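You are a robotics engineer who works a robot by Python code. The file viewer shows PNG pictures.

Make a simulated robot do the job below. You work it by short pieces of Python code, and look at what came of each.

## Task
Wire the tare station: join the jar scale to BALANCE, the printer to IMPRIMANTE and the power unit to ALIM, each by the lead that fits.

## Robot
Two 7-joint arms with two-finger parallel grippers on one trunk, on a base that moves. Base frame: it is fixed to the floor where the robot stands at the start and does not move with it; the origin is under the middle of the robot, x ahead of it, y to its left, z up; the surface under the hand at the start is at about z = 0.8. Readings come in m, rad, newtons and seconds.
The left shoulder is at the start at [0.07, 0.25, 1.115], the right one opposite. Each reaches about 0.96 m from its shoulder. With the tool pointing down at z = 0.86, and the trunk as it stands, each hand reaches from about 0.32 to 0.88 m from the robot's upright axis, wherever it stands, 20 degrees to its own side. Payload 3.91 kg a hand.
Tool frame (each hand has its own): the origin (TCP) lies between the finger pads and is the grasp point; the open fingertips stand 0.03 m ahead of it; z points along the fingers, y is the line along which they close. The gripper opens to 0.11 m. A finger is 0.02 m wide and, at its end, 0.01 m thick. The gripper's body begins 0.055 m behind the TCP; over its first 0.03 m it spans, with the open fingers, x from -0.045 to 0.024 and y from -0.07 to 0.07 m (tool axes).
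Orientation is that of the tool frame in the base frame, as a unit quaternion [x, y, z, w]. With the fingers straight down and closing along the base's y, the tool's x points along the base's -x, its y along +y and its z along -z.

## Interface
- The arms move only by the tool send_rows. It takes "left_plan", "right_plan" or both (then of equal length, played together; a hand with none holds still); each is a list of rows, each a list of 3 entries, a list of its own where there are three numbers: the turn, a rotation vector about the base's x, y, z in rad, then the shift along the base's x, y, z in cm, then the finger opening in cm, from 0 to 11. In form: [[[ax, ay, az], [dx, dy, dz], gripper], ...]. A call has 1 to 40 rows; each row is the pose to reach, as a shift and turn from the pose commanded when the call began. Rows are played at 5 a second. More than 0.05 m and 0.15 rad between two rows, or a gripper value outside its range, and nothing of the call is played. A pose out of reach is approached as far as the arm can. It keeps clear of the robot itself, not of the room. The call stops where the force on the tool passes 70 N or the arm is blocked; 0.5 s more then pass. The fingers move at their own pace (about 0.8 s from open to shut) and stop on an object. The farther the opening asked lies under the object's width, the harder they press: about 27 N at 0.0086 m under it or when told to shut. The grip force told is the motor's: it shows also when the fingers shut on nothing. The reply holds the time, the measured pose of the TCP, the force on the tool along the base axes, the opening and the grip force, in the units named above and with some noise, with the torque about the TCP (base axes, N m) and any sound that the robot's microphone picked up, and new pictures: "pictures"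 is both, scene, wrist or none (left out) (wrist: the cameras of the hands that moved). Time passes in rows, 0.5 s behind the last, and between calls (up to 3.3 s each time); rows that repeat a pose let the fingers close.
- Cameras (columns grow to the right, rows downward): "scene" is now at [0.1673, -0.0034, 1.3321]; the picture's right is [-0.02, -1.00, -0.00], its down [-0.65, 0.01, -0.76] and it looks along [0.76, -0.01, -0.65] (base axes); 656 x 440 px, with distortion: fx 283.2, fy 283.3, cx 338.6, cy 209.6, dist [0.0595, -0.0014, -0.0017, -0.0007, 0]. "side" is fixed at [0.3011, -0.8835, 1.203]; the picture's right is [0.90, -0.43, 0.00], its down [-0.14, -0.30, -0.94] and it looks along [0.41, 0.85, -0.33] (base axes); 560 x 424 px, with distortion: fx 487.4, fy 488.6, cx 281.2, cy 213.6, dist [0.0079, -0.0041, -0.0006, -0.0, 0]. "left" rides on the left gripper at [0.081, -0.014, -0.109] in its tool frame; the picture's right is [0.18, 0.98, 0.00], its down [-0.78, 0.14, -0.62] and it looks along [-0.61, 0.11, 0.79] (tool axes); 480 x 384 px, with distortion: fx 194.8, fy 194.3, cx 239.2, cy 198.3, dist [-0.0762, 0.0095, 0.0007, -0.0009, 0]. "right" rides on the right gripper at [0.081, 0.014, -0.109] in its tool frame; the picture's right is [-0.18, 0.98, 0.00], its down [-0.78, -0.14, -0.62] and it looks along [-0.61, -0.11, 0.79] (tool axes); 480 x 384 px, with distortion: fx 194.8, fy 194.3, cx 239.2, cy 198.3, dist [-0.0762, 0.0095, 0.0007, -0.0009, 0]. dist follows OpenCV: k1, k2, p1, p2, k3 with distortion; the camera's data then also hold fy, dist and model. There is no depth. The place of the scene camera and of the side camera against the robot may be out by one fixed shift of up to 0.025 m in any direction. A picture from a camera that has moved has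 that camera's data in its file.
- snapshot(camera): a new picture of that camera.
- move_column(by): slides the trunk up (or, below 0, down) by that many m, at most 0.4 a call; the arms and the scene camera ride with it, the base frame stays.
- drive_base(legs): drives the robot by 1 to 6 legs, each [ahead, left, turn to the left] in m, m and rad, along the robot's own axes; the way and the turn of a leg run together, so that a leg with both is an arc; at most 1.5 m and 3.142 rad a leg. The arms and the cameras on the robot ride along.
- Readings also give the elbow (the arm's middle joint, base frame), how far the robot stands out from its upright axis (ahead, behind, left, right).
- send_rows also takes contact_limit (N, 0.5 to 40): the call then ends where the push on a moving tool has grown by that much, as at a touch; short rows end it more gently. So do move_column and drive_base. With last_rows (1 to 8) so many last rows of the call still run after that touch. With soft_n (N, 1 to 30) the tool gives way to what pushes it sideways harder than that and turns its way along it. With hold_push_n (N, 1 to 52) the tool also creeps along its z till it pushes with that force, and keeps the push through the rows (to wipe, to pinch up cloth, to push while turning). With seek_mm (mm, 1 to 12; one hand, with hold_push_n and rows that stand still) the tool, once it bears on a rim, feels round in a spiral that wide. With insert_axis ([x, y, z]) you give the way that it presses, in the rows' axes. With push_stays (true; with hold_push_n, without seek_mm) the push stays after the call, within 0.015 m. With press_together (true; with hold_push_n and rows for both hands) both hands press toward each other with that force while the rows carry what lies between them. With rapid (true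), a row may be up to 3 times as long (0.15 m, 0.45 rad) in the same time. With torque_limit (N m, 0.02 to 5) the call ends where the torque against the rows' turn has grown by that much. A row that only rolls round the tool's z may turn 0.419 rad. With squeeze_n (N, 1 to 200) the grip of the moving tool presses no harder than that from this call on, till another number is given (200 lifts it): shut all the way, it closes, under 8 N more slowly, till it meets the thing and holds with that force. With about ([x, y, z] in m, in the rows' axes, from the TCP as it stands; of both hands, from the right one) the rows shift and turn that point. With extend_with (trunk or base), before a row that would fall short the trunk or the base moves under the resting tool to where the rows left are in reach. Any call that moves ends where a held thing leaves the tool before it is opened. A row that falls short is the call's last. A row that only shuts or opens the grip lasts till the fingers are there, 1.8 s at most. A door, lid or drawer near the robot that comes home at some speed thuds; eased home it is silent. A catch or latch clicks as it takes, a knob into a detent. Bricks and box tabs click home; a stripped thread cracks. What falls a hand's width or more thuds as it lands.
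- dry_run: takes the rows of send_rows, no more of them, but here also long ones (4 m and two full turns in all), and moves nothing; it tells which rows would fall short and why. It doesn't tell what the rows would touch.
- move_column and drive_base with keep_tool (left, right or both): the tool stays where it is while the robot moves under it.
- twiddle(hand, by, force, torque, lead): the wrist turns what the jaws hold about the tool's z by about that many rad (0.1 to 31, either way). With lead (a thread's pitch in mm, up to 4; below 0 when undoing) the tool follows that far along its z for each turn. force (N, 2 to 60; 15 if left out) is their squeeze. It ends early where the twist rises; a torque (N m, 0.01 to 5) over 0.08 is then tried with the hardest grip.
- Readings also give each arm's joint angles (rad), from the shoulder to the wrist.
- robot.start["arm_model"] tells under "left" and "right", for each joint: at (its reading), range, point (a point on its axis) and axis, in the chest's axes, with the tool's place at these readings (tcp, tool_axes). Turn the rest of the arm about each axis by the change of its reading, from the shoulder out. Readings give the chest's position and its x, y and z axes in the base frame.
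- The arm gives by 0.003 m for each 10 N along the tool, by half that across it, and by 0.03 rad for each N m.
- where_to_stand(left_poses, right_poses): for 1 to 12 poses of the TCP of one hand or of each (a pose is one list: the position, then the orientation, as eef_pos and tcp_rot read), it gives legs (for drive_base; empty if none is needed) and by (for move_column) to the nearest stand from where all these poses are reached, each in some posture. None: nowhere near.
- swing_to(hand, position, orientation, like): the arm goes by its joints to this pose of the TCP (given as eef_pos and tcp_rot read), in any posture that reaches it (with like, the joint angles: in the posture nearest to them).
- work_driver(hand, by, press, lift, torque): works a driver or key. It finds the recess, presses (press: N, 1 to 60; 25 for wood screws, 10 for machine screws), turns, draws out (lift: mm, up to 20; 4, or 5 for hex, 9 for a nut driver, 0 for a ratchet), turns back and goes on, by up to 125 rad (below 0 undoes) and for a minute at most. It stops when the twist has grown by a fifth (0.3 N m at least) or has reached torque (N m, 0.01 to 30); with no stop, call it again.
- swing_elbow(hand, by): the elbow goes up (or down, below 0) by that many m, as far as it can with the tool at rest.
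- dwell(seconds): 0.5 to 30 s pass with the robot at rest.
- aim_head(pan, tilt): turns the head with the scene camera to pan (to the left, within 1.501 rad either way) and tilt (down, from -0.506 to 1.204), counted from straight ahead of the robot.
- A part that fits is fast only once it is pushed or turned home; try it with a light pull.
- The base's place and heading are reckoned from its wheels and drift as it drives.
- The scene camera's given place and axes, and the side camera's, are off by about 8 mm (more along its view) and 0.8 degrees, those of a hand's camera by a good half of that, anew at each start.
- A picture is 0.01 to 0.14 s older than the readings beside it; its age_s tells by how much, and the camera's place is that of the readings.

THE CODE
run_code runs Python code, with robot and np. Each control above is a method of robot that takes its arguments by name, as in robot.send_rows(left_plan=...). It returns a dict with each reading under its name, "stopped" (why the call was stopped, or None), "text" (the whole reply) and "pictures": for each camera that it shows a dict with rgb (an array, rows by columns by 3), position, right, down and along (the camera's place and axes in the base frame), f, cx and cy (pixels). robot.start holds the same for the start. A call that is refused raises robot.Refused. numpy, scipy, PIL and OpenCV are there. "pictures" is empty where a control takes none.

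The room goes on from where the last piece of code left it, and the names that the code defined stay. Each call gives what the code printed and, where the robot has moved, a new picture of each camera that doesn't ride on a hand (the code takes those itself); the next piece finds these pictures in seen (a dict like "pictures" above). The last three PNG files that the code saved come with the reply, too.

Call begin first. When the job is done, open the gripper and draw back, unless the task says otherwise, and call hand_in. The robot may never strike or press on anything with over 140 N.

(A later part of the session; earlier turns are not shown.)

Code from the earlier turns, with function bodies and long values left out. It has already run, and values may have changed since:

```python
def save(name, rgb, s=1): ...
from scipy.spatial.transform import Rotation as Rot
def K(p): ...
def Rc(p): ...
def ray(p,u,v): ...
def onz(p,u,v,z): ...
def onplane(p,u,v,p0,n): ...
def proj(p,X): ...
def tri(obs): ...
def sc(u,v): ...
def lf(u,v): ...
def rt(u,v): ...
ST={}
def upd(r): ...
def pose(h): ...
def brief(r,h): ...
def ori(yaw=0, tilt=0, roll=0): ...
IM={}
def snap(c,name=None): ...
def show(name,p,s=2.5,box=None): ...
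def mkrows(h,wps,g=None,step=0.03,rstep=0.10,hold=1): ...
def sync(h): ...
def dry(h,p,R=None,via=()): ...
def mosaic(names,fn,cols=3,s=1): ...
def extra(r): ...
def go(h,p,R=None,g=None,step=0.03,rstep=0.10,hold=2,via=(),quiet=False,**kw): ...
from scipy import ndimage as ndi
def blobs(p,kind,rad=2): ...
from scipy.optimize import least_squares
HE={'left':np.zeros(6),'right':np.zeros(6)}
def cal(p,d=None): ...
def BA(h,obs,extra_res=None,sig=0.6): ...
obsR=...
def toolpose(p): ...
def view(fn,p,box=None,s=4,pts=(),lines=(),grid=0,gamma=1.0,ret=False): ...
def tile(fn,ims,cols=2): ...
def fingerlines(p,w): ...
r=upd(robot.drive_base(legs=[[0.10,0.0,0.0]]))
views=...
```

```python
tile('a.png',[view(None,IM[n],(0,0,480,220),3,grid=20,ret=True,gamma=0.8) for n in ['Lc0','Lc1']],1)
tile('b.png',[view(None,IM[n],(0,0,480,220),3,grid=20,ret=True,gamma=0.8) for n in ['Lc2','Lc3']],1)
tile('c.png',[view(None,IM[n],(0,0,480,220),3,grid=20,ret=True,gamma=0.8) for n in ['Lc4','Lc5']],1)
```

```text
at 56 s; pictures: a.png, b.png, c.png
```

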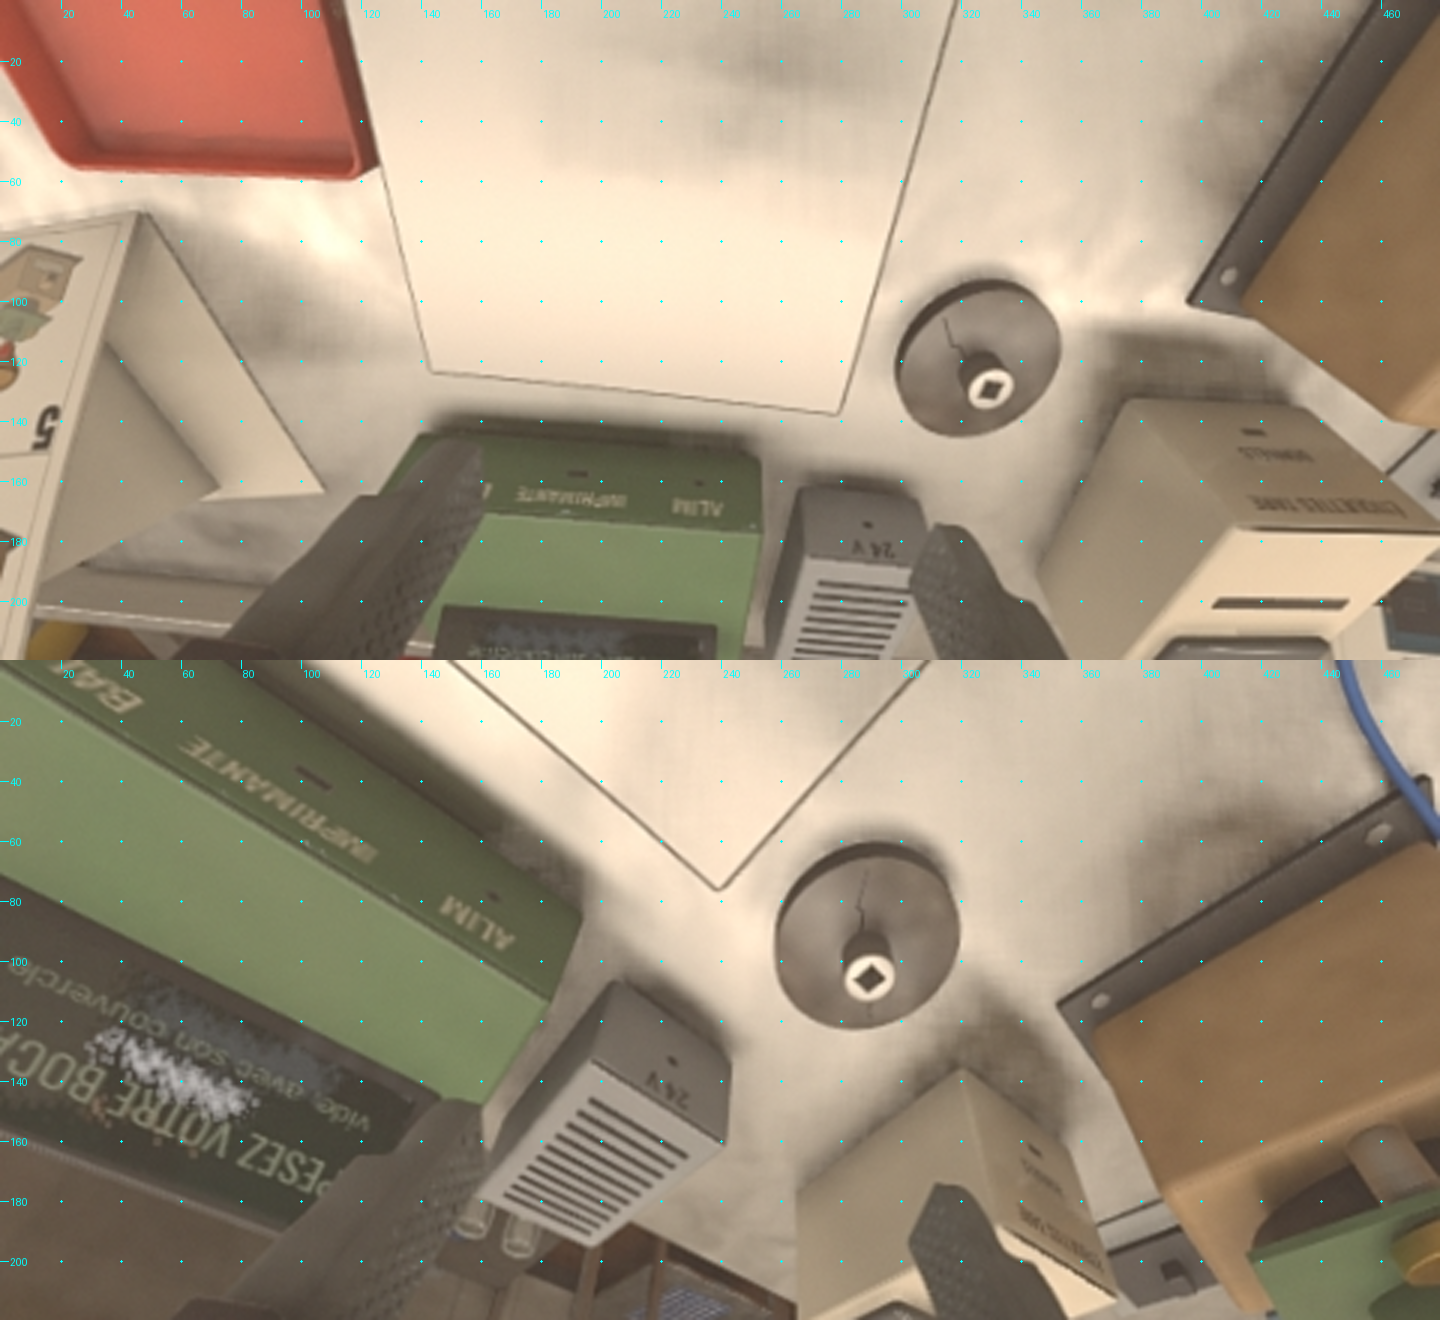

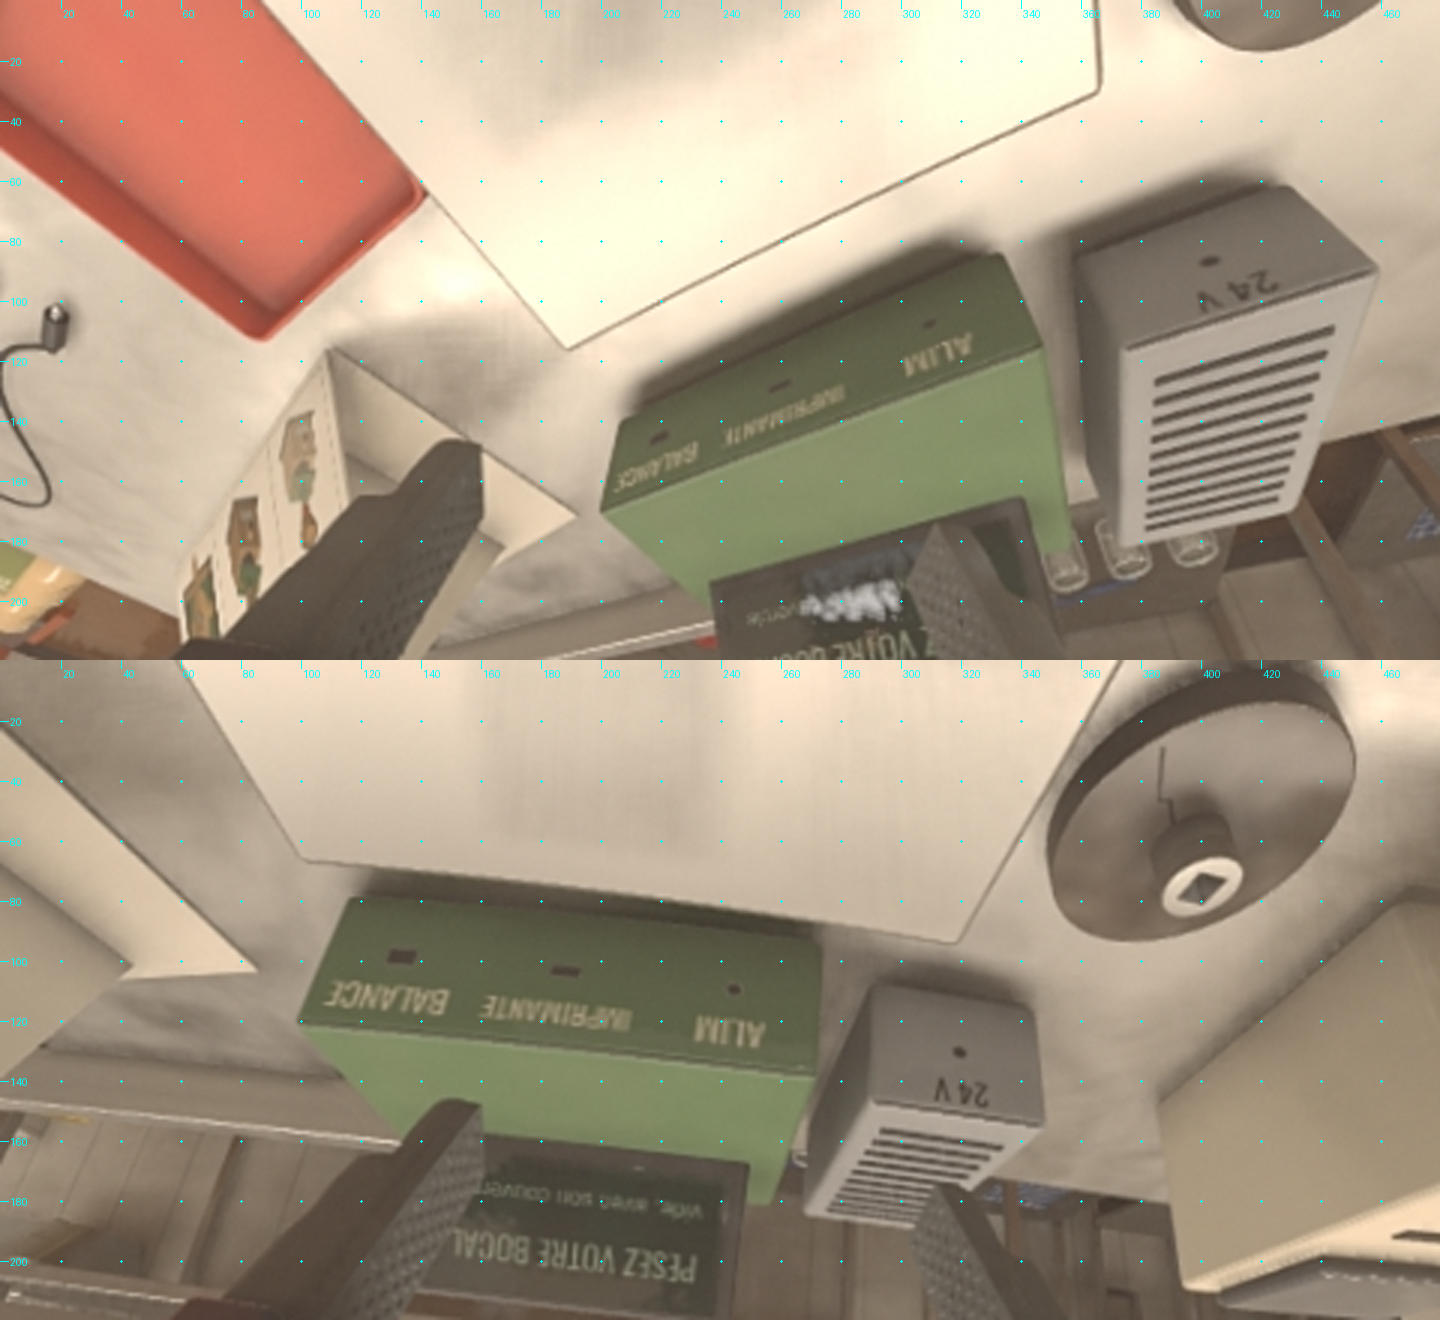

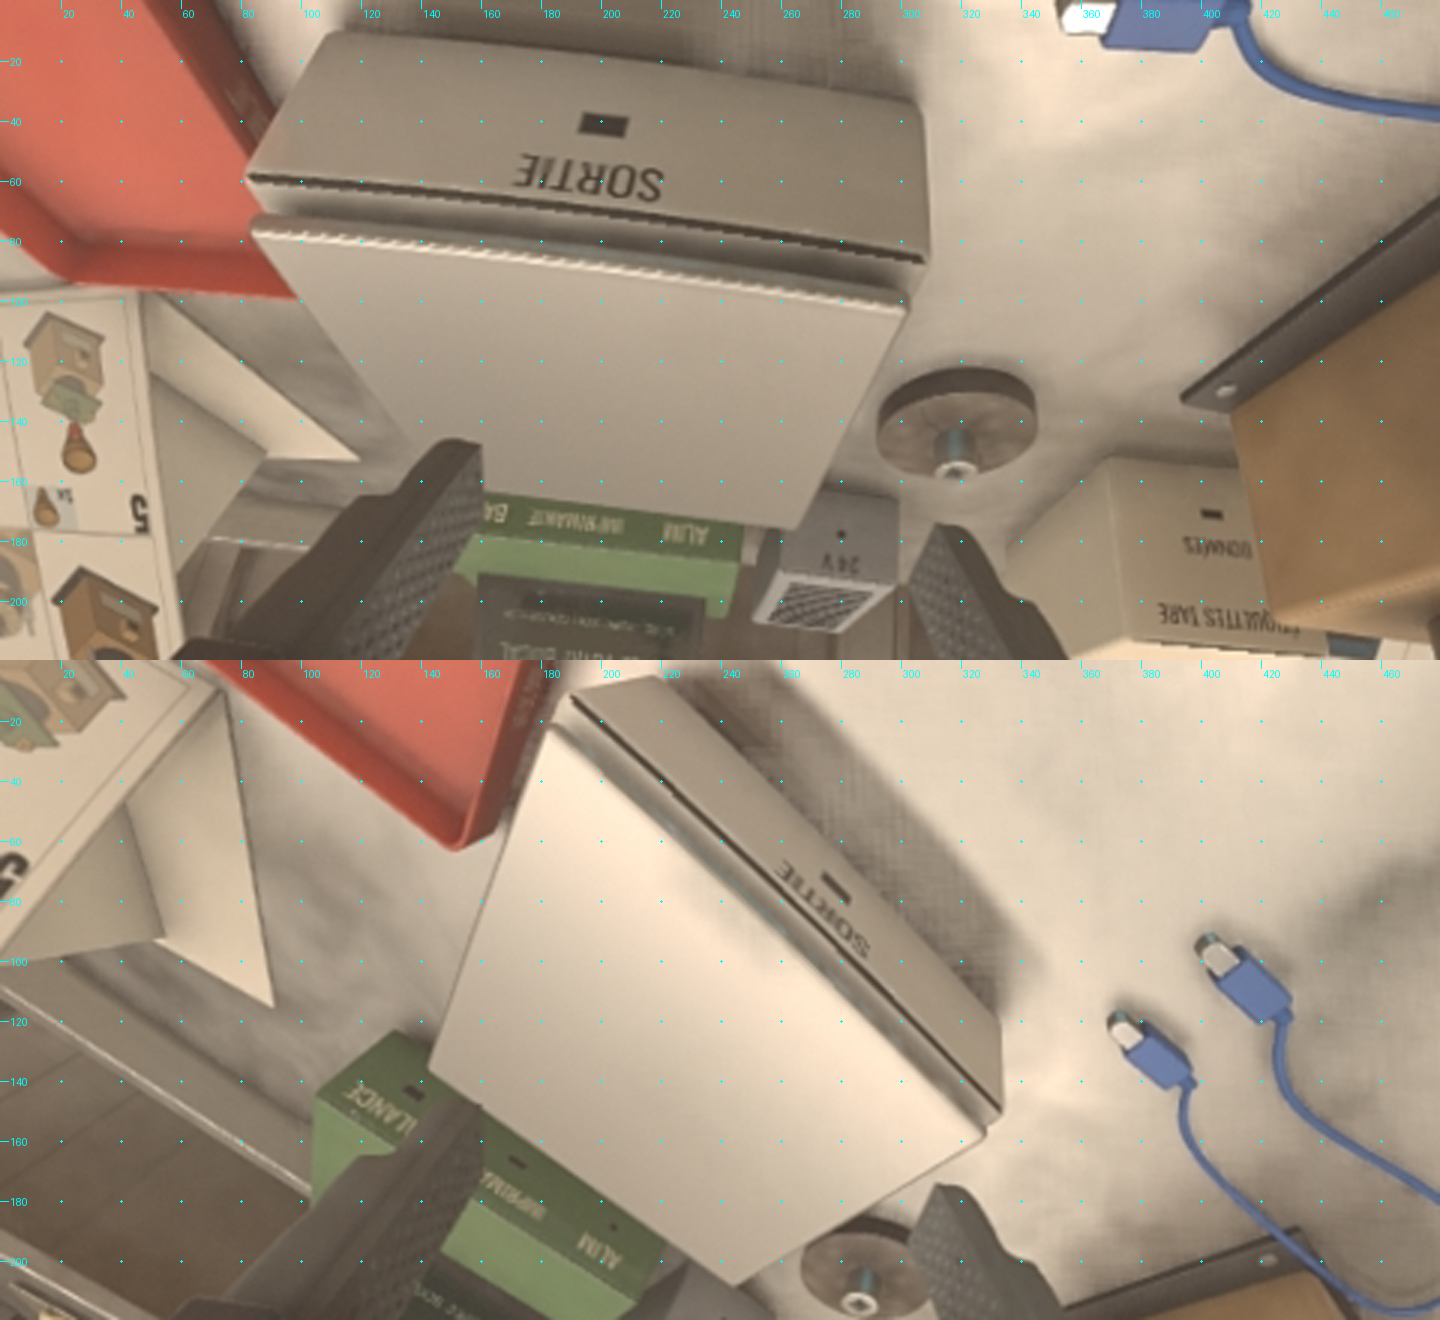

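```python
def gray(p): return np.asarray(p['rgb']).astype(float).mean(2)
def dark(p,u,v,rad=4,sign=1):
    g=gray(p)*sign
    for _ in range(3):
        x0,y0=int(round(u)),int(round(v)); W=g[y0-rad:y0+rad+1,x0-rad:x0+rad+1]
        bg=np.median(np.r_[W[0],W[-1],W[:,0],W[:,-1]]); mn=W[rad//2:-(rad//2),rad//2:-(rad//2)].min()
        w=np.clip((bg-W)/(bg-mn+1e-6)-0.35,0,0.5)
        lab,n=ndi.label(w>0); sub=W.copy(); sub[:rad//2]=1e9; sub[-(rad//2):]=1e9; sub[:,:rad//2]=1e9; sub[:,-(rad//2):]=1e9
        iy,ix=np.unravel_index(sub.argmin(),sub.shape); w=w*(lab==lab[iy,ix])
        ys,xs=np.mgrid[y0-rad:y0+rad+1,x0-rad:x0+rad+1]
        u,v=(w*xs).sum()/w.sum(),(w*ys).sum()/w.sum()
    return float(u),float(v)
def A(x,y): return ((x+0.5)/3-0.5,((y%660)+0.5)/3-0.5)
raw={'burr':{'Lc0':A(991,389),'Lc1':A(869,978),'Lc3':A(1203,887),'Lc4':A(955,472),'Lc5':A(861,1303),'Lc6':(237,62),'Lc7':(183,63)},
'ALIM':{'Lc0':A(699,483),'Lc1':A(492,896),'Lc2':A(929,324),'Lc3':A(734,989),'Lc5':A(613,1226)},
'IMPR':{'Lc0':A(578,473),'Lc1':A(313,778),'Lc2':A(780,385),'Lc3':A(566,971),'Lc5':A(517,1161)},
'BAL':{'Lc2':A(659,437),'Lc3':A(401,957),'Lc5':A(414,1092)},
'P24':{'Lc0':A(867,524),'Lc1':A(672,1060),'Lc2':A(1210,261),'Lc3':A(959,1052),'Lc4':A(841,534)},
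'DON':{'Lc0':A(1253,432),'Lc1':A(1035,1151),'Lc4':A(1212,514)},
'SORT':{'Lc4':A(603,125),'Lc5':A(836,888)},
'screw':{'Lc0':A(1229,275),'Lc1':A(1101,1000),'Lc4':A(1226,389),'Lc5':A(1268,1260)}}
obsL={}
for k,o in raw.items():
    obsL[k]={}
    for n,(u,v) in o.items():
        rad={'burr':3,'ALIM':4,'P24':4,'screw':4,'SORT':11}.get(k,8)
        if k=='burr': uv=dark(IM[n],u,v,4) if n not in('Lc3',) else (u,v)
        else: uv=dark(IM[n],u,v,rad,-1 if k=='screw' else 1)
        if np.hypot(uv[0]-u,uv[1]-v)>1.3: print('far',k,n,(u,v),uv); uv=(u,v)
        obsL[k][n]=uv
obsL['scBL']={'Lc0':A(839,414),'Lc1':A(719,891),'Lc2':A(1101,92),'Lc3':A(958,944),'Lc4':A(797,530),'Lc5':A(735,1287)}
obsL['scBR']={'Lc0':A(431,372),'Lc2':A(568,350),'Lc3':A(304,861),'Lc5':A(428,1069)}
obsL['posterfoot']={'Lc0':A(326,492),'Lc2':A(577,515),'Lc3':A(258,972),'Lc4':A(360,460),'Lc5':A(274,1008)}
obsL['plate']={'Lc0':A(1186,302),'Lc1':A(1056,1003),'Lc4':A(1180,398),'Lc5':A(1299,1226)}
d,XL=BA('left',obsL,sig=0.4)
HE['left']=d.copy()
p=IM['Lc0']; view('c.png',p,(80,120,400,280),4,lines=fingerlines(p,0.11),grid=20)
```

```text
rms before 13.200147806270616
rms after 11.757481944473573 d mm [-9.4952  1.1992 11.6505] deg [-0.1862 -0.3312 -0.6694]
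sd mm [1.028  0.9479 0.976 ] deg [0.1461 0.1542 0.1005]
burr [0.7572 0.3009 0.8416] {'Lc0': (-0.1, -0.2), 'Lc1': (0.3, 0.3), 'Lc3': (-0.6, 0.6), 'Lc4': (1.5, -0.2), 'Lc5': (0.5, -0.1), 'Lc6': (0.3, -2.0), 'Lc7': (-0.1, 0.2)}
ALIM [0.8535 0.1577 0.8424] {'Lc0': (-0.1, 0.0), 'Lc1': (0.1, -0.1), 'Lc2': (0.1, 0.0), 'Lc3': (-0.1, 0.1), 'Lc5': (0.1, -0.1)}
IMPR [0.8617 0.0833 0.8427] {'Lc0': (-0.6, 0.1), 'Lc1': (0.1, -0.1), 'Lc2': (0.4, -0.0), 'Lc3': (-0.1, 0.1), 'Lc5': (0.1, -0.0)}
BAL [0.8697 0.0092 0.8432] {'Lc2': (0.3, 0.0), 'Lc3': (-0.3, -0.0), 'Lc5': (0.1, 0.0)}
P24 [0.8629 0.2709 0.8421] {'Lc0': (-0.3, -0.1), 'Lc1': (0.1, 0.0), 'Lc2': (0.0, -0.1), 'Lc3': (-0.2, 0.2), 'Lc4': (0.7, 0.0)}
DON [0.7424 0.4645 0.8431] {'Lc0': (-0.4, -0.1), 'Lc1': (0.1, 0.1), 'Lc4': (0.2, 0.1)}
SORT [0.6086 0.103  0.8432] {'Lc4': (0.2, 0.2), 'Lc5': (-0.0, -0.7)}
screw [0.6785 0.4074 0.8124] {'Lc0': (-0.5, -0.3), 'Lc1': (0.1, 0.1), 'Lc4': (0.4, -0.1), 'Lc5': (-69.7, 22.3)}
scBL [0.7635 0.2102 0.8909] {'Lc0': (-0.5, -0.1), 'Lc1': (0.1, 0.4), 'Lc2': (0.0, -0.9), 'Lc3': (-0.4, 0.3), 'Lc4': (0.4, -0.0), 'Lc5': (-0.2, -0.3)}
scBR [0.7797 0.0249 0.8907] {'Lc0': (-0.3, 0.0), 'Lc2': (0.5, 0.1), 'Lc3': (-0.2, -0.1), 'Lc5': (0.4, 0.1)}
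posterfoot [ 0.9446 -0.11    0.8061] {'Lc0': (-0.6, 0.2), 'Lc2': (0.4, 0.2), 'Lc3': (-0.3, -0.6), 'Lc4': (0.8, 0.2), 'Lc5': (0.1, -0.0)}
plate [0.697  0.3996 0.8065] {'Lc0': (-0.6, -0.4), 'Lc1': (0.1, 0.2), 'Lc4': (0.3, -0.2), 'Lc5': (-91.1, 31.4)}
at 56 s; pictures: c.png
```

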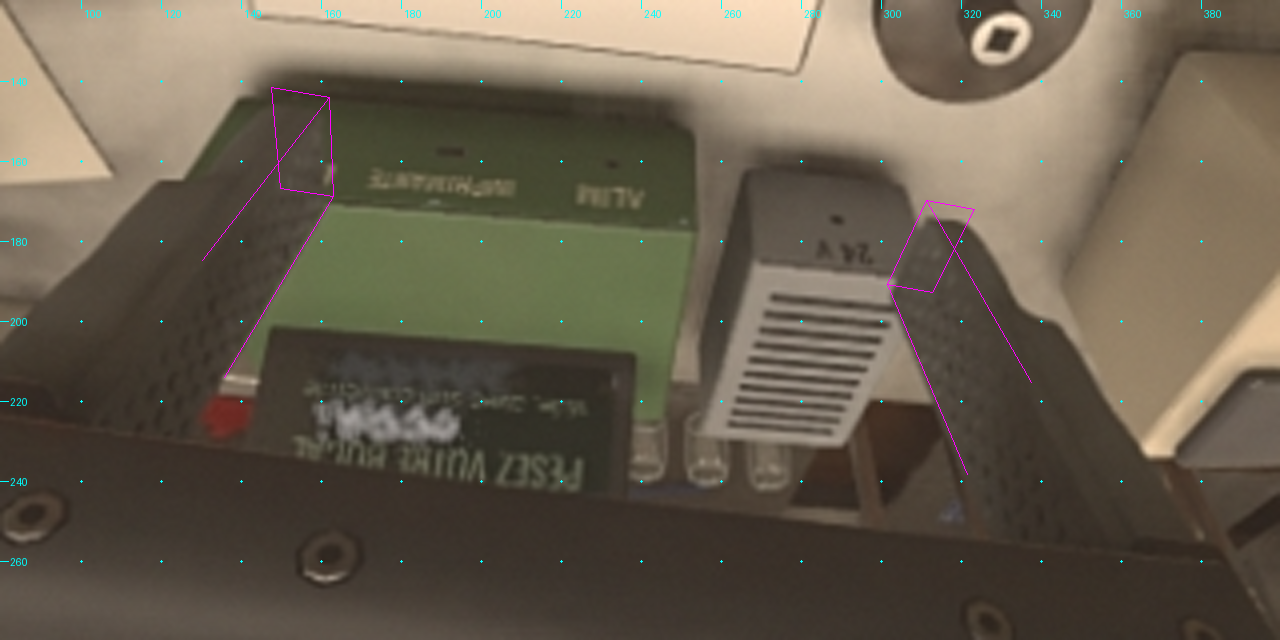

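```python
del obsL['screw']['Lc5'], obsL['plate']['Lc5'], obsL['burr']['Lc6']
def BA(h,obs,fing=None,sig=0.6,verbose=True):
    keys=list(obs); X0=np.array([tri([(cal(IM[n]),u,v) for n,(u,v) in obs[k].items()])[0] for k in keys])
    ns=sorted({n for k in keys for n in obs[k]}); pt,Rt=toolpose(IM[ns[0]])
    def f(x):
        d=x[:6]; fp=x[6:9]; X=x[9:].reshape(-1,3); C={n:cal(IM[n],d) for n in ns}; res=[]
        for k,Xk in zip(keys,X):
            for n,uv in obs[k].items(): res+=list((proj(C[n],Xk)-uv)/sig)
        for (sx,sy),uv in (fing or {}).items():
            res+=list((proj(C[ns[0]],pt+Rt.apply([sx*(0.01+fp[0]),sy*(0.055+fp[1]),0.03+fp[2]]))-uv)/0.7)
        res+=list(d[:3]/0.012)+list(d[3:]/0.01)+list(fp/0.001)
        return np.array(res)
    x0=np.r_[HE[h],0,0,0,X0.ravel()]
    s=least_squares(f,x0,loss='soft_l1',x_scale=0.001)
    print('rms after',np.sqrt(np.mean(s.fun[:-17]**2))*sig,'d mm',s.x[:3]*1000,'deg',np.degrees(s.x[3:6]),'fp',s.x[6:9]*1000,'fing res',s.fun[-17:-9]*0.7)
    cov=np.linalg.inv(s.jac.T@s.jac); sd=np.sqrt(np.diag(cov)); print('sd mm',sd[:3]*1000,'deg',np.degrees(sd[3:6]))
    X=dict(zip(keys,s.x[9:].reshape(-1,3)))
    if verbose:
      for k in keys: print(k,X[k],{n:tuple(np.round(proj(cal(IM[n],s.x[:6]),X[k])-uv,1).tolist()) for n,uv in obs[k].items()})
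    return s.x[:6],X
fingL={(1,-1):(160.0,147.5),(-1,-1):(160.5,171.5),(1,1):(311,174.3),(-1,1):(302.5,194)}
fingR={(1,-1):(173,170),(-1,-1):(180.5,188.5),(1,1):(315,147),(-1,1):(314,168)}
d,XL=BA('left',obsL,fingL,0.4); HE['left']=d.copy()
d,XR=BA('right',obsR,fingR,0.7); HE['right']=d.copy()
tile('a.png',[view(None,IM[n],(0,0,480,260),3,grid=20,ret=True,gamma=0.8) for n in ['Lc6','Lc7']],1)
```

```text
rms after 0.3228461034973895 d mm [-8.0244  1.7615 13.2704] deg [-0.1079 -0.5308 -0.7597] fp [-0.4901  0.1687 -1.8962] fing res [-0.4477  0.1292  0.3472 -0.2355  0.4349 -0.3765 -0.6929 -0.2266]
sd mm [0.7567 0.5273 0.7417] deg [0.1066 0.1272 0.0898]
burr [0.7568 0.3006 0.8403] {'Lc0': (-0.3, -0.2), 'Lc1': (0.3, 0.2), 'Lc3': (-0.3, 0.5), 'Lc4': (1.3, -0.3), 'Lc5': (0.3, -0.2), 'Lc7': (-0.2, -0.1)}
ALIM [0.853  0.1579 0.8416] {'Lc0': (-0.2, 0.0), 'Lc1': (0.1, -0.1), 'Lc2': (0.2, 0.1), 'Lc3': (-0.1, 0.1), 'Lc5': (0.2, -0.0)}
IMPR [0.8614 0.0837 0.842 ] {'Lc0': (-0.6, 0.1), 'Lc1': (0.1, -0.1), 'Lc2': (0.4, -0.0), 'Lc3': (-0.1, 0.0), 'Lc5': (0.2, 0.0)}
BAL [0.8699 0.0095 0.8422] {'Lc2': (0.3, 0.1), 'Lc3': (-0.4, -0.1), 'Lc5': (0.2, 0.0)}
P24 [0.862  0.2706 0.8415] {'Lc0': (-0.5, -0.1), 'Lc1': (0.1, -0.2), 'Lc2': (0.1, 0.0), 'Lc3': (-0.2, 0.2), 'Lc4': (0.6, -0.0)}
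DON [0.7419 0.4641 0.8417] {'Lc0': (-0.5, 0.0), 'Lc1': (0.1, -0.0), 'Lc4': (0.3, 0.1)}
SORT [0.6088 0.1031 0.8415] {'Lc4': (0.1, 0.1), 'Lc5': (-0.0, -0.1)}
screw [0.6784 0.4066 0.8114] {'Lc0': (-0.6, -0.1), 'Lc1': (0.1, 0.1), 'Lc4': (0.3, 0.1)}
scBL [0.763  0.2103 0.8898] {'Lc0': (-0.6, -0.0), 'Lc1': (0.2, 0.4), 'Lc2': (0.0, -1.0), 'Lc3': (-0.3, 0.3), 'Lc4': (0.3, -0.1), 'Lc5': (-0.2, -0.2)}
scBR [0.78   0.0251 0.8891] {'Lc0': (-0.2, 0.2), 'Lc2': (0.5, 0.1), 'Lc3': (-0.4, -0.2), 'Lc5': (0.6, 0.2)}
posterfoot [ 0.9446 -0.1093  0.806 ] {'Lc0': (-0.6, 0.2), 'Lc2': (0.4, 0.2), 'Lc3': (-0.3, -0.6), 'Lc4': (0.8, 0.1), 'Lc5': (0.1, 0.1)}
plate [0.6969 0.3989 0.8057] {'Lc0': (-0.7, -0.1), 'Lc1': (0.1, 0.2), 'Lc4': (0.2, 0.1)}
rms after 0.6070597798434779 d mm [-4.5911 -4.1433  1.7984] deg [-0.0518 -0.0005 -0.2419] fp [-0.7509  1.2002 -0.05  ] fing res [-0.0197 -0.1738  0.4433 -0.269   0.1664  0.1544 -0.0328  0.3849]
sd mm [0.9195 0.7738 0.803 ] deg [0.2127 0.2104 0.1408]
y1 [ 0.5742 -0.4644  0.8124] {'R1': (-0.2, 0.9), 'R2': (0.2, -0.5), 'Rc0': (0.6, -0.1), 'Rc1': (-0.9, 0.3), 'Rc2': (0.2, 0.2), 'Rc3': (-0.4, -1.1), 'Rc4': (0.8, 0.3), 'Rc5': (-0.5, -0.4), 'Rc6': (-0.4, -0.0), 'Rc7': (0.8, -0.0)}
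y2 [ 0.6138 -0.456   0.8126] {'R1': (-0.5, 0.9), 'R2': (0.4, -0.8), 'Rc0': (0.3, -0.3), 'Rc1': (-1.8, 0.4), 'Rc2': (-0.1, 0.3), 'Rc4': (0.7, 0.4), 'Rc5': (0.1, -1.3), 'Rc6': (-0.2, -0.7), 'Rc7': (0.9, -0.0)}
k1 [ 0.6325 -0.3205  0.8049] {'R1': (-0.6, 0.8), 'R2': (0.3, -0.2), 'Rc1': (-0.4, 0.1), 'Rc2': (1.0, -0.7), 'Rc3': (-1.1, -0.2), 'Rc5': (0.1, -0.2), 'Rc6': (-0.8, 0.5), 'Rc7': (0.5, 0.1)}
k2 [ 0.6704 -0.3104  0.8055] {'Rc1': (-0.4, 0.3), 'Rc2': (1.1, -0.9), 'Rc3': (-1.3, 0.2), 'Rc5': (0.2, 0.1), 'Rc6': (0.0, 0.0), 'Rc7': (0.0, 0.2)}
at 56 s; pictures: a.png
```

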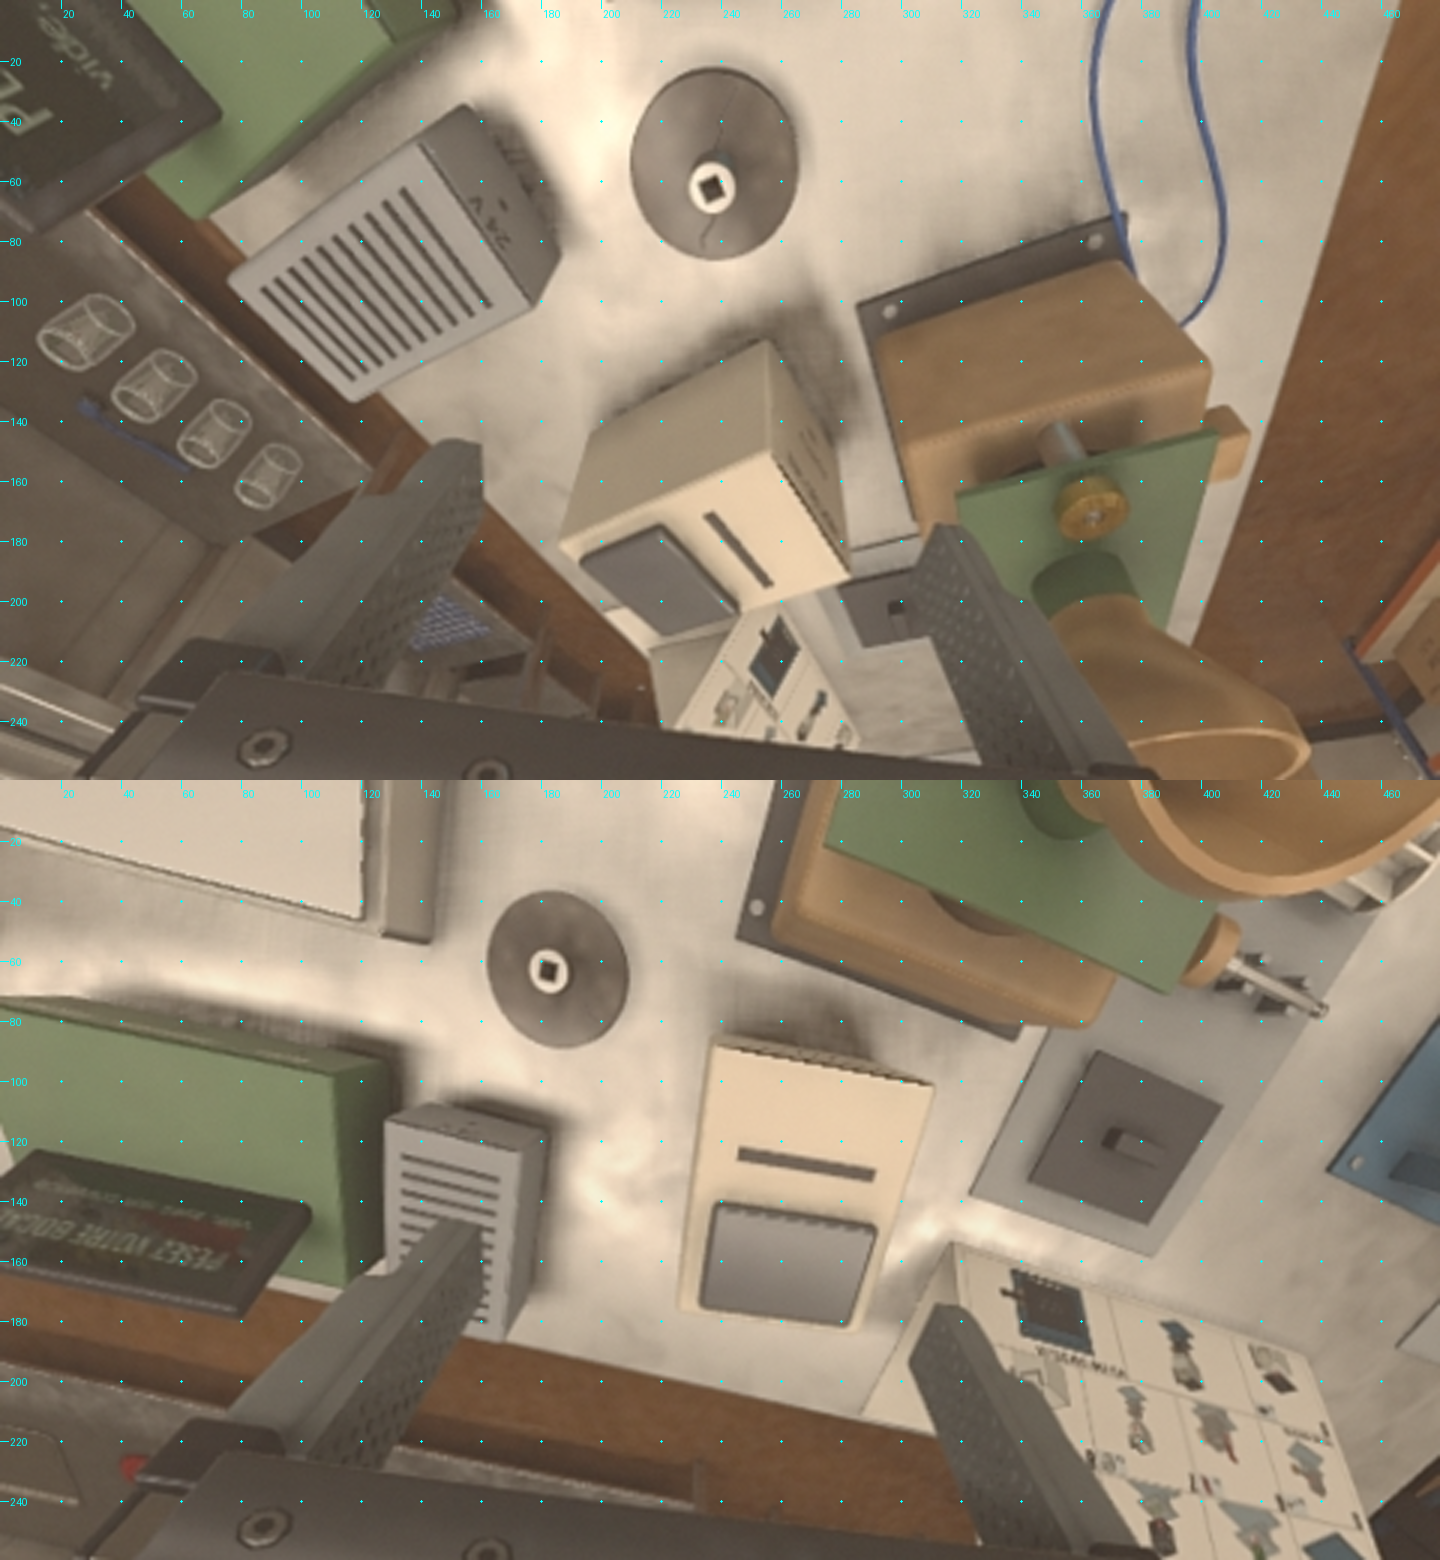

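```python
def B(x,y): return ((x+0.5)/3-0.5,((y%780)+0.5)/3-0.5)
def T(**o): 
    X,e=tri([(cal(IM[n]),*uv) for n,uv in o.items()]); return X,e
print('printer top FR',T(Lc6=B(768,452),Lc7=B(712,1045),Lc0=A(1236,530)))
print('printer top FL',T(Lc6=B(850,575),Lc7=B(934,1086),Lc1=A(1117,1297)))
print('printer top BR',T(Lc6=B(560,545),Lc7=B(679,1310)))
print('printer bot FR',T(Lc6=B(765,341),Lc0=A(1127,401),Lc1=A(962,1068),Lc4=A(1110,457)))
print('green plate BR',T(Lc6=B(955,493),Lc7=B(823,846),Lc1=A(1248,1253)))
print('green plate BL (z=.945)',onz(cal(IM['Lc7']),*B(1167,993),0.945))
print('green plate FR',onz(cal(IM['Lc6']),*B(1218,430),0.945))
print('base BR',T(Lc6=B(857,304),Lc7=B(736,938),Lc0=A(1186,302)))
print('base BL',onz(cal(IM['Lc7']),*B(1017,1040),0.806))
print('base FR',onz(cal(IM['Lc6']),*B(1128,211),0.806))
print('body top BR',T(Lc6=B(905,447),Lc7=B(773,932),Lc1=A(1170,1197)))
print('body bot BR',T(Lc6=B(872,337),Lc0=A(1241,303),Lc1=A(1092,1026)))
print('body top BL',onz(cal(IM['Lc7']),*B(1088,1028),0.905))
print('knob',T(Lc6=B(1094,515),Lc1=A(1430,1255)))
print('term top FL',T(Lc0=A(762,533),Lc1=A(549,1001),Lc2=A(1042,346),Lc3=A(816,1077)))
print('term top FR',T(Lc2=A(600,512),Lc3=A(297,1022)))
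print('screen bot R',T(Lc0=A(443,604),Lc2=A(709,582)))
print('screen bot L',T(Lc0=A(717,626),Lc2=A(1024,497),Lc3=A(749,1164)))
print('screen top L',T(Lc6=B(35,235),Lc7=B(240,1318)))
print('pwr top FR',T(Lc0=A(802,557),Lc1=A(594,1058),Lc2=A(1124,349),Lc3=A(870,1101),Lc6=B(420,140)))
print('pwr top FL',T(Lc1=A(726,1144),Lc2=A(1379,268),Lc3=A(1044,1124),Lc6=B(534,307)))
print('pwr top BR',T(Lc1=A(482,1203),Lc2=A(1117,546),Lc6=B(228,279)))
print('scale body top FR',T(Lc4=A(246,176),Lc5=A(570,698)))
print('scale body top FL',T(Lc4=A(928,261),Lc5=A(1003,1112)))
print('scale pan FR',T(Lc4=A(250,228),Lc5=A(549,727)))
print('scale pan FL',T(Lc4=A(907,311),Lc5=A(987,1135)))
print('scale body BL',onz(cal(IM['Lc7']),*B(384,936),0.872))
# funnel rim
for z in (1.03,1.04,1.05,1.06):
    a=[onz(cal(IM['Lc7']),*B(x,y),z)[:2] for x,y in[(1098,812),(1150,868),(1250,897),(1360,872),(1435,815)]]
    b=[onz(cal(IM['Lc6']),*B(x,y),z)[:2] for x,y in[(1135,745),(1200,730),(1270,733),(1310,752),(1280,778)]]
    def circ(a):
        a=np.array(a);s=np.linalg.lstsq(np.c_[2*a,np.ones(len(a))],(a**2).sum(1),rcond=None)[0];return s[:2],np.sqrt(s[2]+s[:2]@s[:2])
    print(z,circ(a),circ(b))
for k,n,w,h_ in [('SORT','Lc4',0,0)]: pass
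tile('a.png',[view(None,IM['Lc4'],(185,28,220,55),20,ret=True,gamma=0.6),view(None,IM['Lc3'],(118,85,153,112),20,ret=True,gamma=0.6),view(None,IM['Lc3'],(171,90,206,117),20,ret=True,gamma=0.6),view(None,IM['Lc4'],(386,158,421,185),20,ret=True,gamma=0.6)],2)
```

```text
printer top FR (array([0.7574, 0.4072, 0.9265]), [1.4, 0.5, 1.0])
printer top FL (array([0.7326, 0.5256, 0.923 ]), [1.8, 1.0, 1.0])
printer top BR (array([0.9062, 0.4402, 0.928 ]), [0.1, 0.1])
printer bot FR (array([0.7592, 0.4104, 0.8039]), [2.2, 0.8, 2.2, 0.8])
green plate BR (array([0.6708, 0.4214, 0.9683]), [1.7, 0.6, 1.5])
green plate BL (z=.945) [0.649  0.6028 0.945 ]
green plate FR [0.545 0.438 0.945]
base BR (array([0.6977, 0.403 , 0.8035]), [1.4, 0.6, 1.0])
base BL [0.6788 0.6094 0.806 ]
base FR [0.5411 0.3902 0.806 ]
body top BR (array([0.6924, 0.4171, 0.9336]), [3.2, 8.9, 5.9])
body bot BR (array([0.6892, 0.4315, 0.8022]), [3.0, 2.1, 3.1])
body top BL [0.6706 0.5976 0.905 ]
knob (array([0.6146, 0.4423, 0.9795]), [2.6, 2.6])
term top FL (array([0.8507, 0.1963, 0.8803]), [0.6, 0.7, 0.4, 0.5])
term top FR (array([ 0.8775, -0.0279,  0.8795]), [0.3, 0.3])
screen bot R (array([0.951 , 0.0053, 0.8876]), [0.2, 0.2])
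screen bot L (array([0.9398, 0.1874, 0.8813]), [0.4, 0.2, 0.2])
screen top L (array([0.9805, 0.1935, 0.9648]), [0.6, 0.6])
pwr top FR (array([0.8707, 0.23  , 0.8714]), [2.5, 1.6, 0.5, 1.2, 2.5])
pwr top FL (array([0.8656, 0.3186, 0.8677]), [0.6, 0.3, 0.9, 0.8])
pwr top BR (array([1.0137, 0.2433, 0.8755]), [4.1, 4.3, 1.2])
scale body top FR (array([0.6187, 0.0078, 0.8746]), [0.5, 0.5])
scale body top FL (array([0.6018, 0.1995, 0.8753]), [0.2, 0.2])
scale pan FR (array([0.6233, 0.0112, 0.8883]), [0.1, 0.1])
scale pan FL (array([0.6055, 0.1948, 0.8916]), [0.0, 0.0])
scale body BL [0.7687 0.2175 0.872 ]
1.03 (array([0.5609, 0.5192]), np.float64(0.08589433781721229)) (array([0.5427, 0.6802]), np.float64(0.0840077993842159))
1.04 (array([0.5686, 0.5139]), np.float64(0.08219626786699323)) (array([0.554, 0.648]), np.float64(0.0782187818726921))
1.05 (array([0.5764, 0.5087]), np.float64(0.07849819791675333)) (array([0.5653, 0.6158]), np.float64(0.07242976436117614))
1.06 (array([0.5841, 0.5034]), np.float64(0.07480012796653329)) (array([0.5766, 0.5837]), np.float64(0.06664074684964504))
at 56 s; pictures: a.png
```

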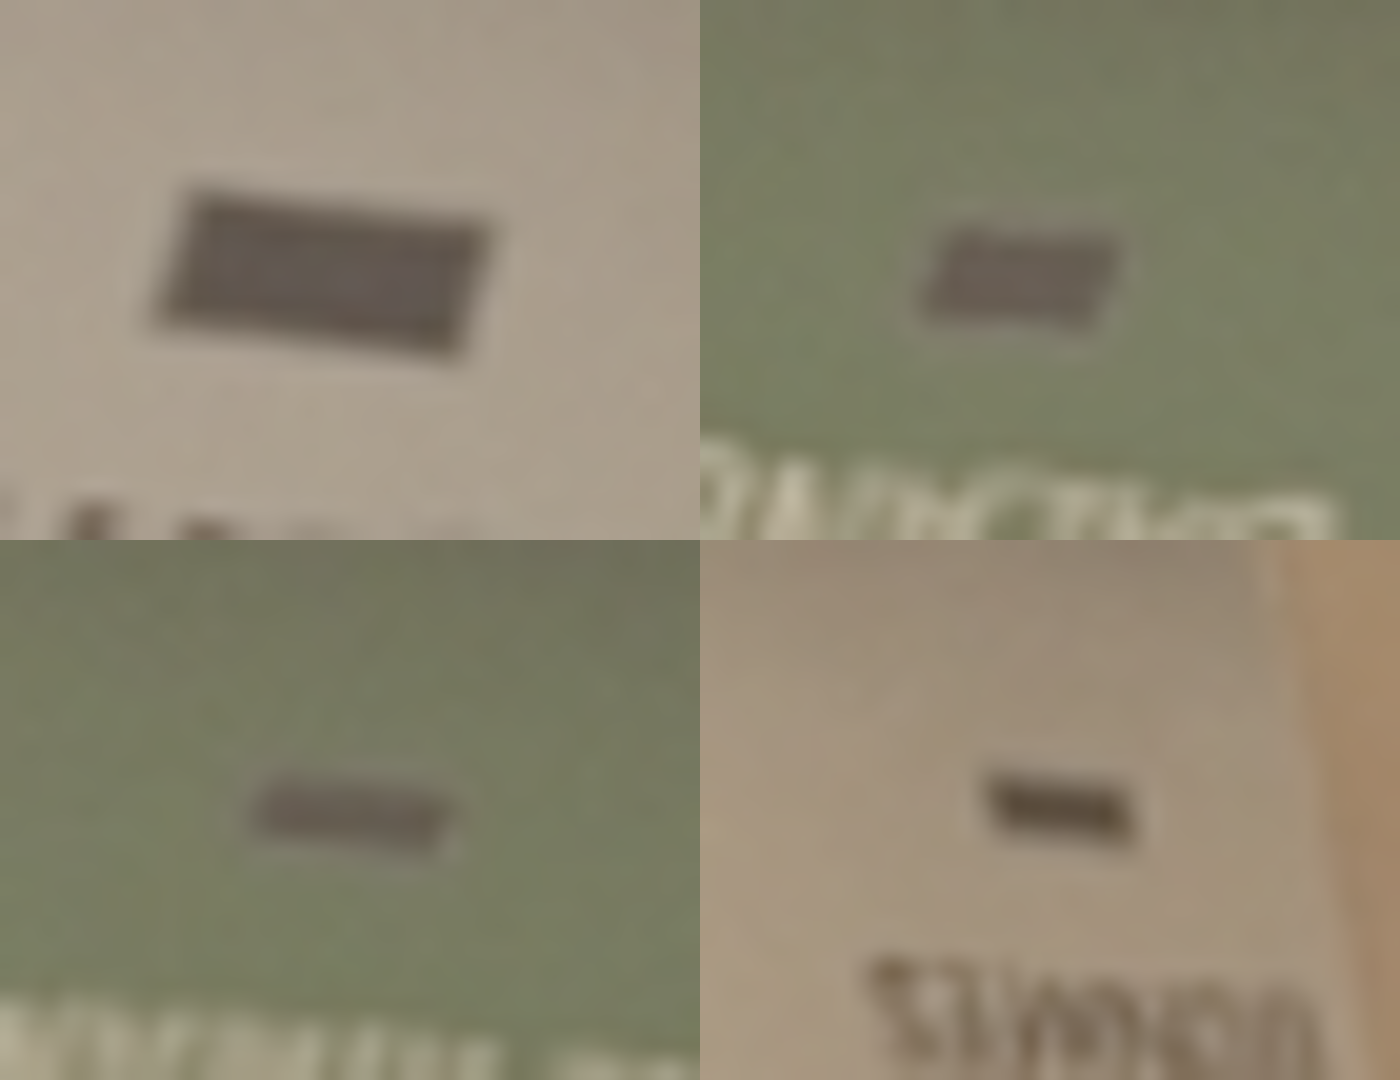

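```python
AM=robot.start['arm_model']
def fk(h,q=None):
    m=AM[h]; q=np.array(ST[h+'_joint angles'] if q is None else q); dq=q-np.array(m['at'])
    R=Rot.identity(); t=np.zeros(3); pts=[];axs=[]
    for i in range(7):
        pt=np.array(m['point'][i]); ax=np.array(m['axis'][i])
        pts.append(R.apply(pt)+t); axs.append(R.apply(ax))
        Ri=Rot.from_rotvec(ax/np.linalg.norm(ax)*dq[i]); ti=pt-Ri.apply(pt)
        t=R.apply(ti)+t; R=R*Ri
    pts.append(R.apply(m['tcp'])+t)
    C=np.array(ST['chest axes']).T; c0=np.array(ST['chest position'])
    return np.array(pts)@C.T+c0, np.array(axs)@C.T
go('left',[0.46,0.42,1.22],ori(0,0),via=[([0.70,0.38,1.22],ori(0,0))])
print(fk('left')[0])
views=[([0.76,0.05,1.02],(0,20,0)),([0.78,0.20,1.02],(25,25,0)),([0.78,0.10,1.00],(-35,25,0)),([0.60,0.12,0.97],(0,35,0)),([0.57,0.20,0.95],(-40,10,0)),([0.54,0.22,0.89],(-90,0,0))]
for i,(p_,o) in enumerate(views):
    go('right',p_,ori(*o),hold=4,via=([([0.65,-0.1,1.08],None)] if i==0 else []))
    snap('right','Rd%d'%i)
mosaic(['Rd%d'%i for i in range(6)],'a.png')
```

```text
left pos [0.4615 0.4215 1.22  ] err mm [1.5 1.5 0. ] deg [0.3 0.1 0.2] F [-0.3, 0.3, -0.2] T [-0.01, 0.03, -0.02] w 0.11 gf 0.0 el [0.2077, 0.6496, 1.2609] q [ 1.83  1.52 -1.3   2.24  1.93 -1.98  0.8 ]
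  >> left joints allow a turn about the tool's z of: [3.665, -2.094]
[[0.1704 0.1768 1.2439]
 [0.1702 0.2524 1.2438]
 [0.1761 0.3723 1.2454]
 [0.207  0.6509 1.2592]
 [0.2944 0.5882 1.3126]
 [0.4559 0.4228 1.412 ]
 [0.4561 0.423  1.357 ]
 [0.4565 0.4233 1.222 ]]
right pos [0.7591 0.0501 1.019 ] err mm [-0.9  0.1 -1. ] deg [ 0.1  0.4 -0.1] F [0.2, 0.0, -0.1] T [0.0, 0.0, 0.02] w 0.11 gf 0.0 el [0.5694, -0.3033, 1.232] q [ 1.54  0.18 -1.64  1.47 -1.92  1.4  -1.81]
  >> right joints allow a turn about the tool's z of: [5.236, -1.222]
right pos [0.7825 0.1983 1.0197] err mm [ 2.5 -1.7 -0.3] deg [-0.3  0.2  0.1] F [-0.7, -0.6, 0.5] T [0.05, -0.01, 0.03] w 0.11 gf 0.1 el [0.5637, -0.1817, 1.2243] q [ 1.52 -0.12 -1.64  1.12 -1.92  1.2  -2.26]
  >> right joints allow a turn about the tool's z of: [5.585, -0.698]
right pos [0.7812 0.0996 0.9985] err mm [ 1.2 -0.4 -1.5] deg [0.  0.2 0.1] F [0.4, 0.2, -0.4] T [-0.03, -0.05, -0.01] w 0.11 gf 0.0 el [0.5693, -0.1965, 1.2163] q [ 1.51 -0.08 -1.68  1.14 -2.    1.57 -1.28]
  >> right joints allow a turn about the tool's z of: [4.538, -1.745]
right pos [0.6004 0.1181 0.9681] err mm [ 0.4 -1.9 -1.9] deg [-0.1  0.1 -0.1] F [1.1, 0.6, -0.1] T [-0.01, 0.01, -0.01] w 0.11 gf 0.1 el [0.5721, -0.2301, 1.2198] q [ 1.53  0.   -1.84  1.84 -2.27  1.53 -1.18]
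  >> right joints allow a turn about the tool's z of: [4.712, -2.094]
right pos [0.5715 0.1993 0.9487] err mm [ 1.5 -0.7 -1.3] deg [ 0.2  0.2 -0.2] F [-1.1, -0.2, 0.1] T [-0.02, -0.01, -0.04] w 0.11 gf 0.0 el [0.5488, -0.1564, 1.1511] q [ 1.34 -0.19 -1.61  1.44 -1.92  1.66 -0.8 ]
  >> right joints allow a turn about the tool's z of: [4.014, -2.094]
right pos [0.5397 0.219  0.8888] err mm [-0.3 -1.  -1.2] deg [0.3 0.  0.2] F [0.0, -0.8, 0.0] T [-0.03, 0.01, 0.01] w 0.11 gf 0.0 el [0.5256, -0.1557, 1.0772] q [ 1.12 -0.19 -1.54  1.41 -2.03  1.6   0.01]
  >> right joints allow a turn about the tool's z of: [2.793, -2.967]
at 77 s; pictures: scene, side, a.png
```

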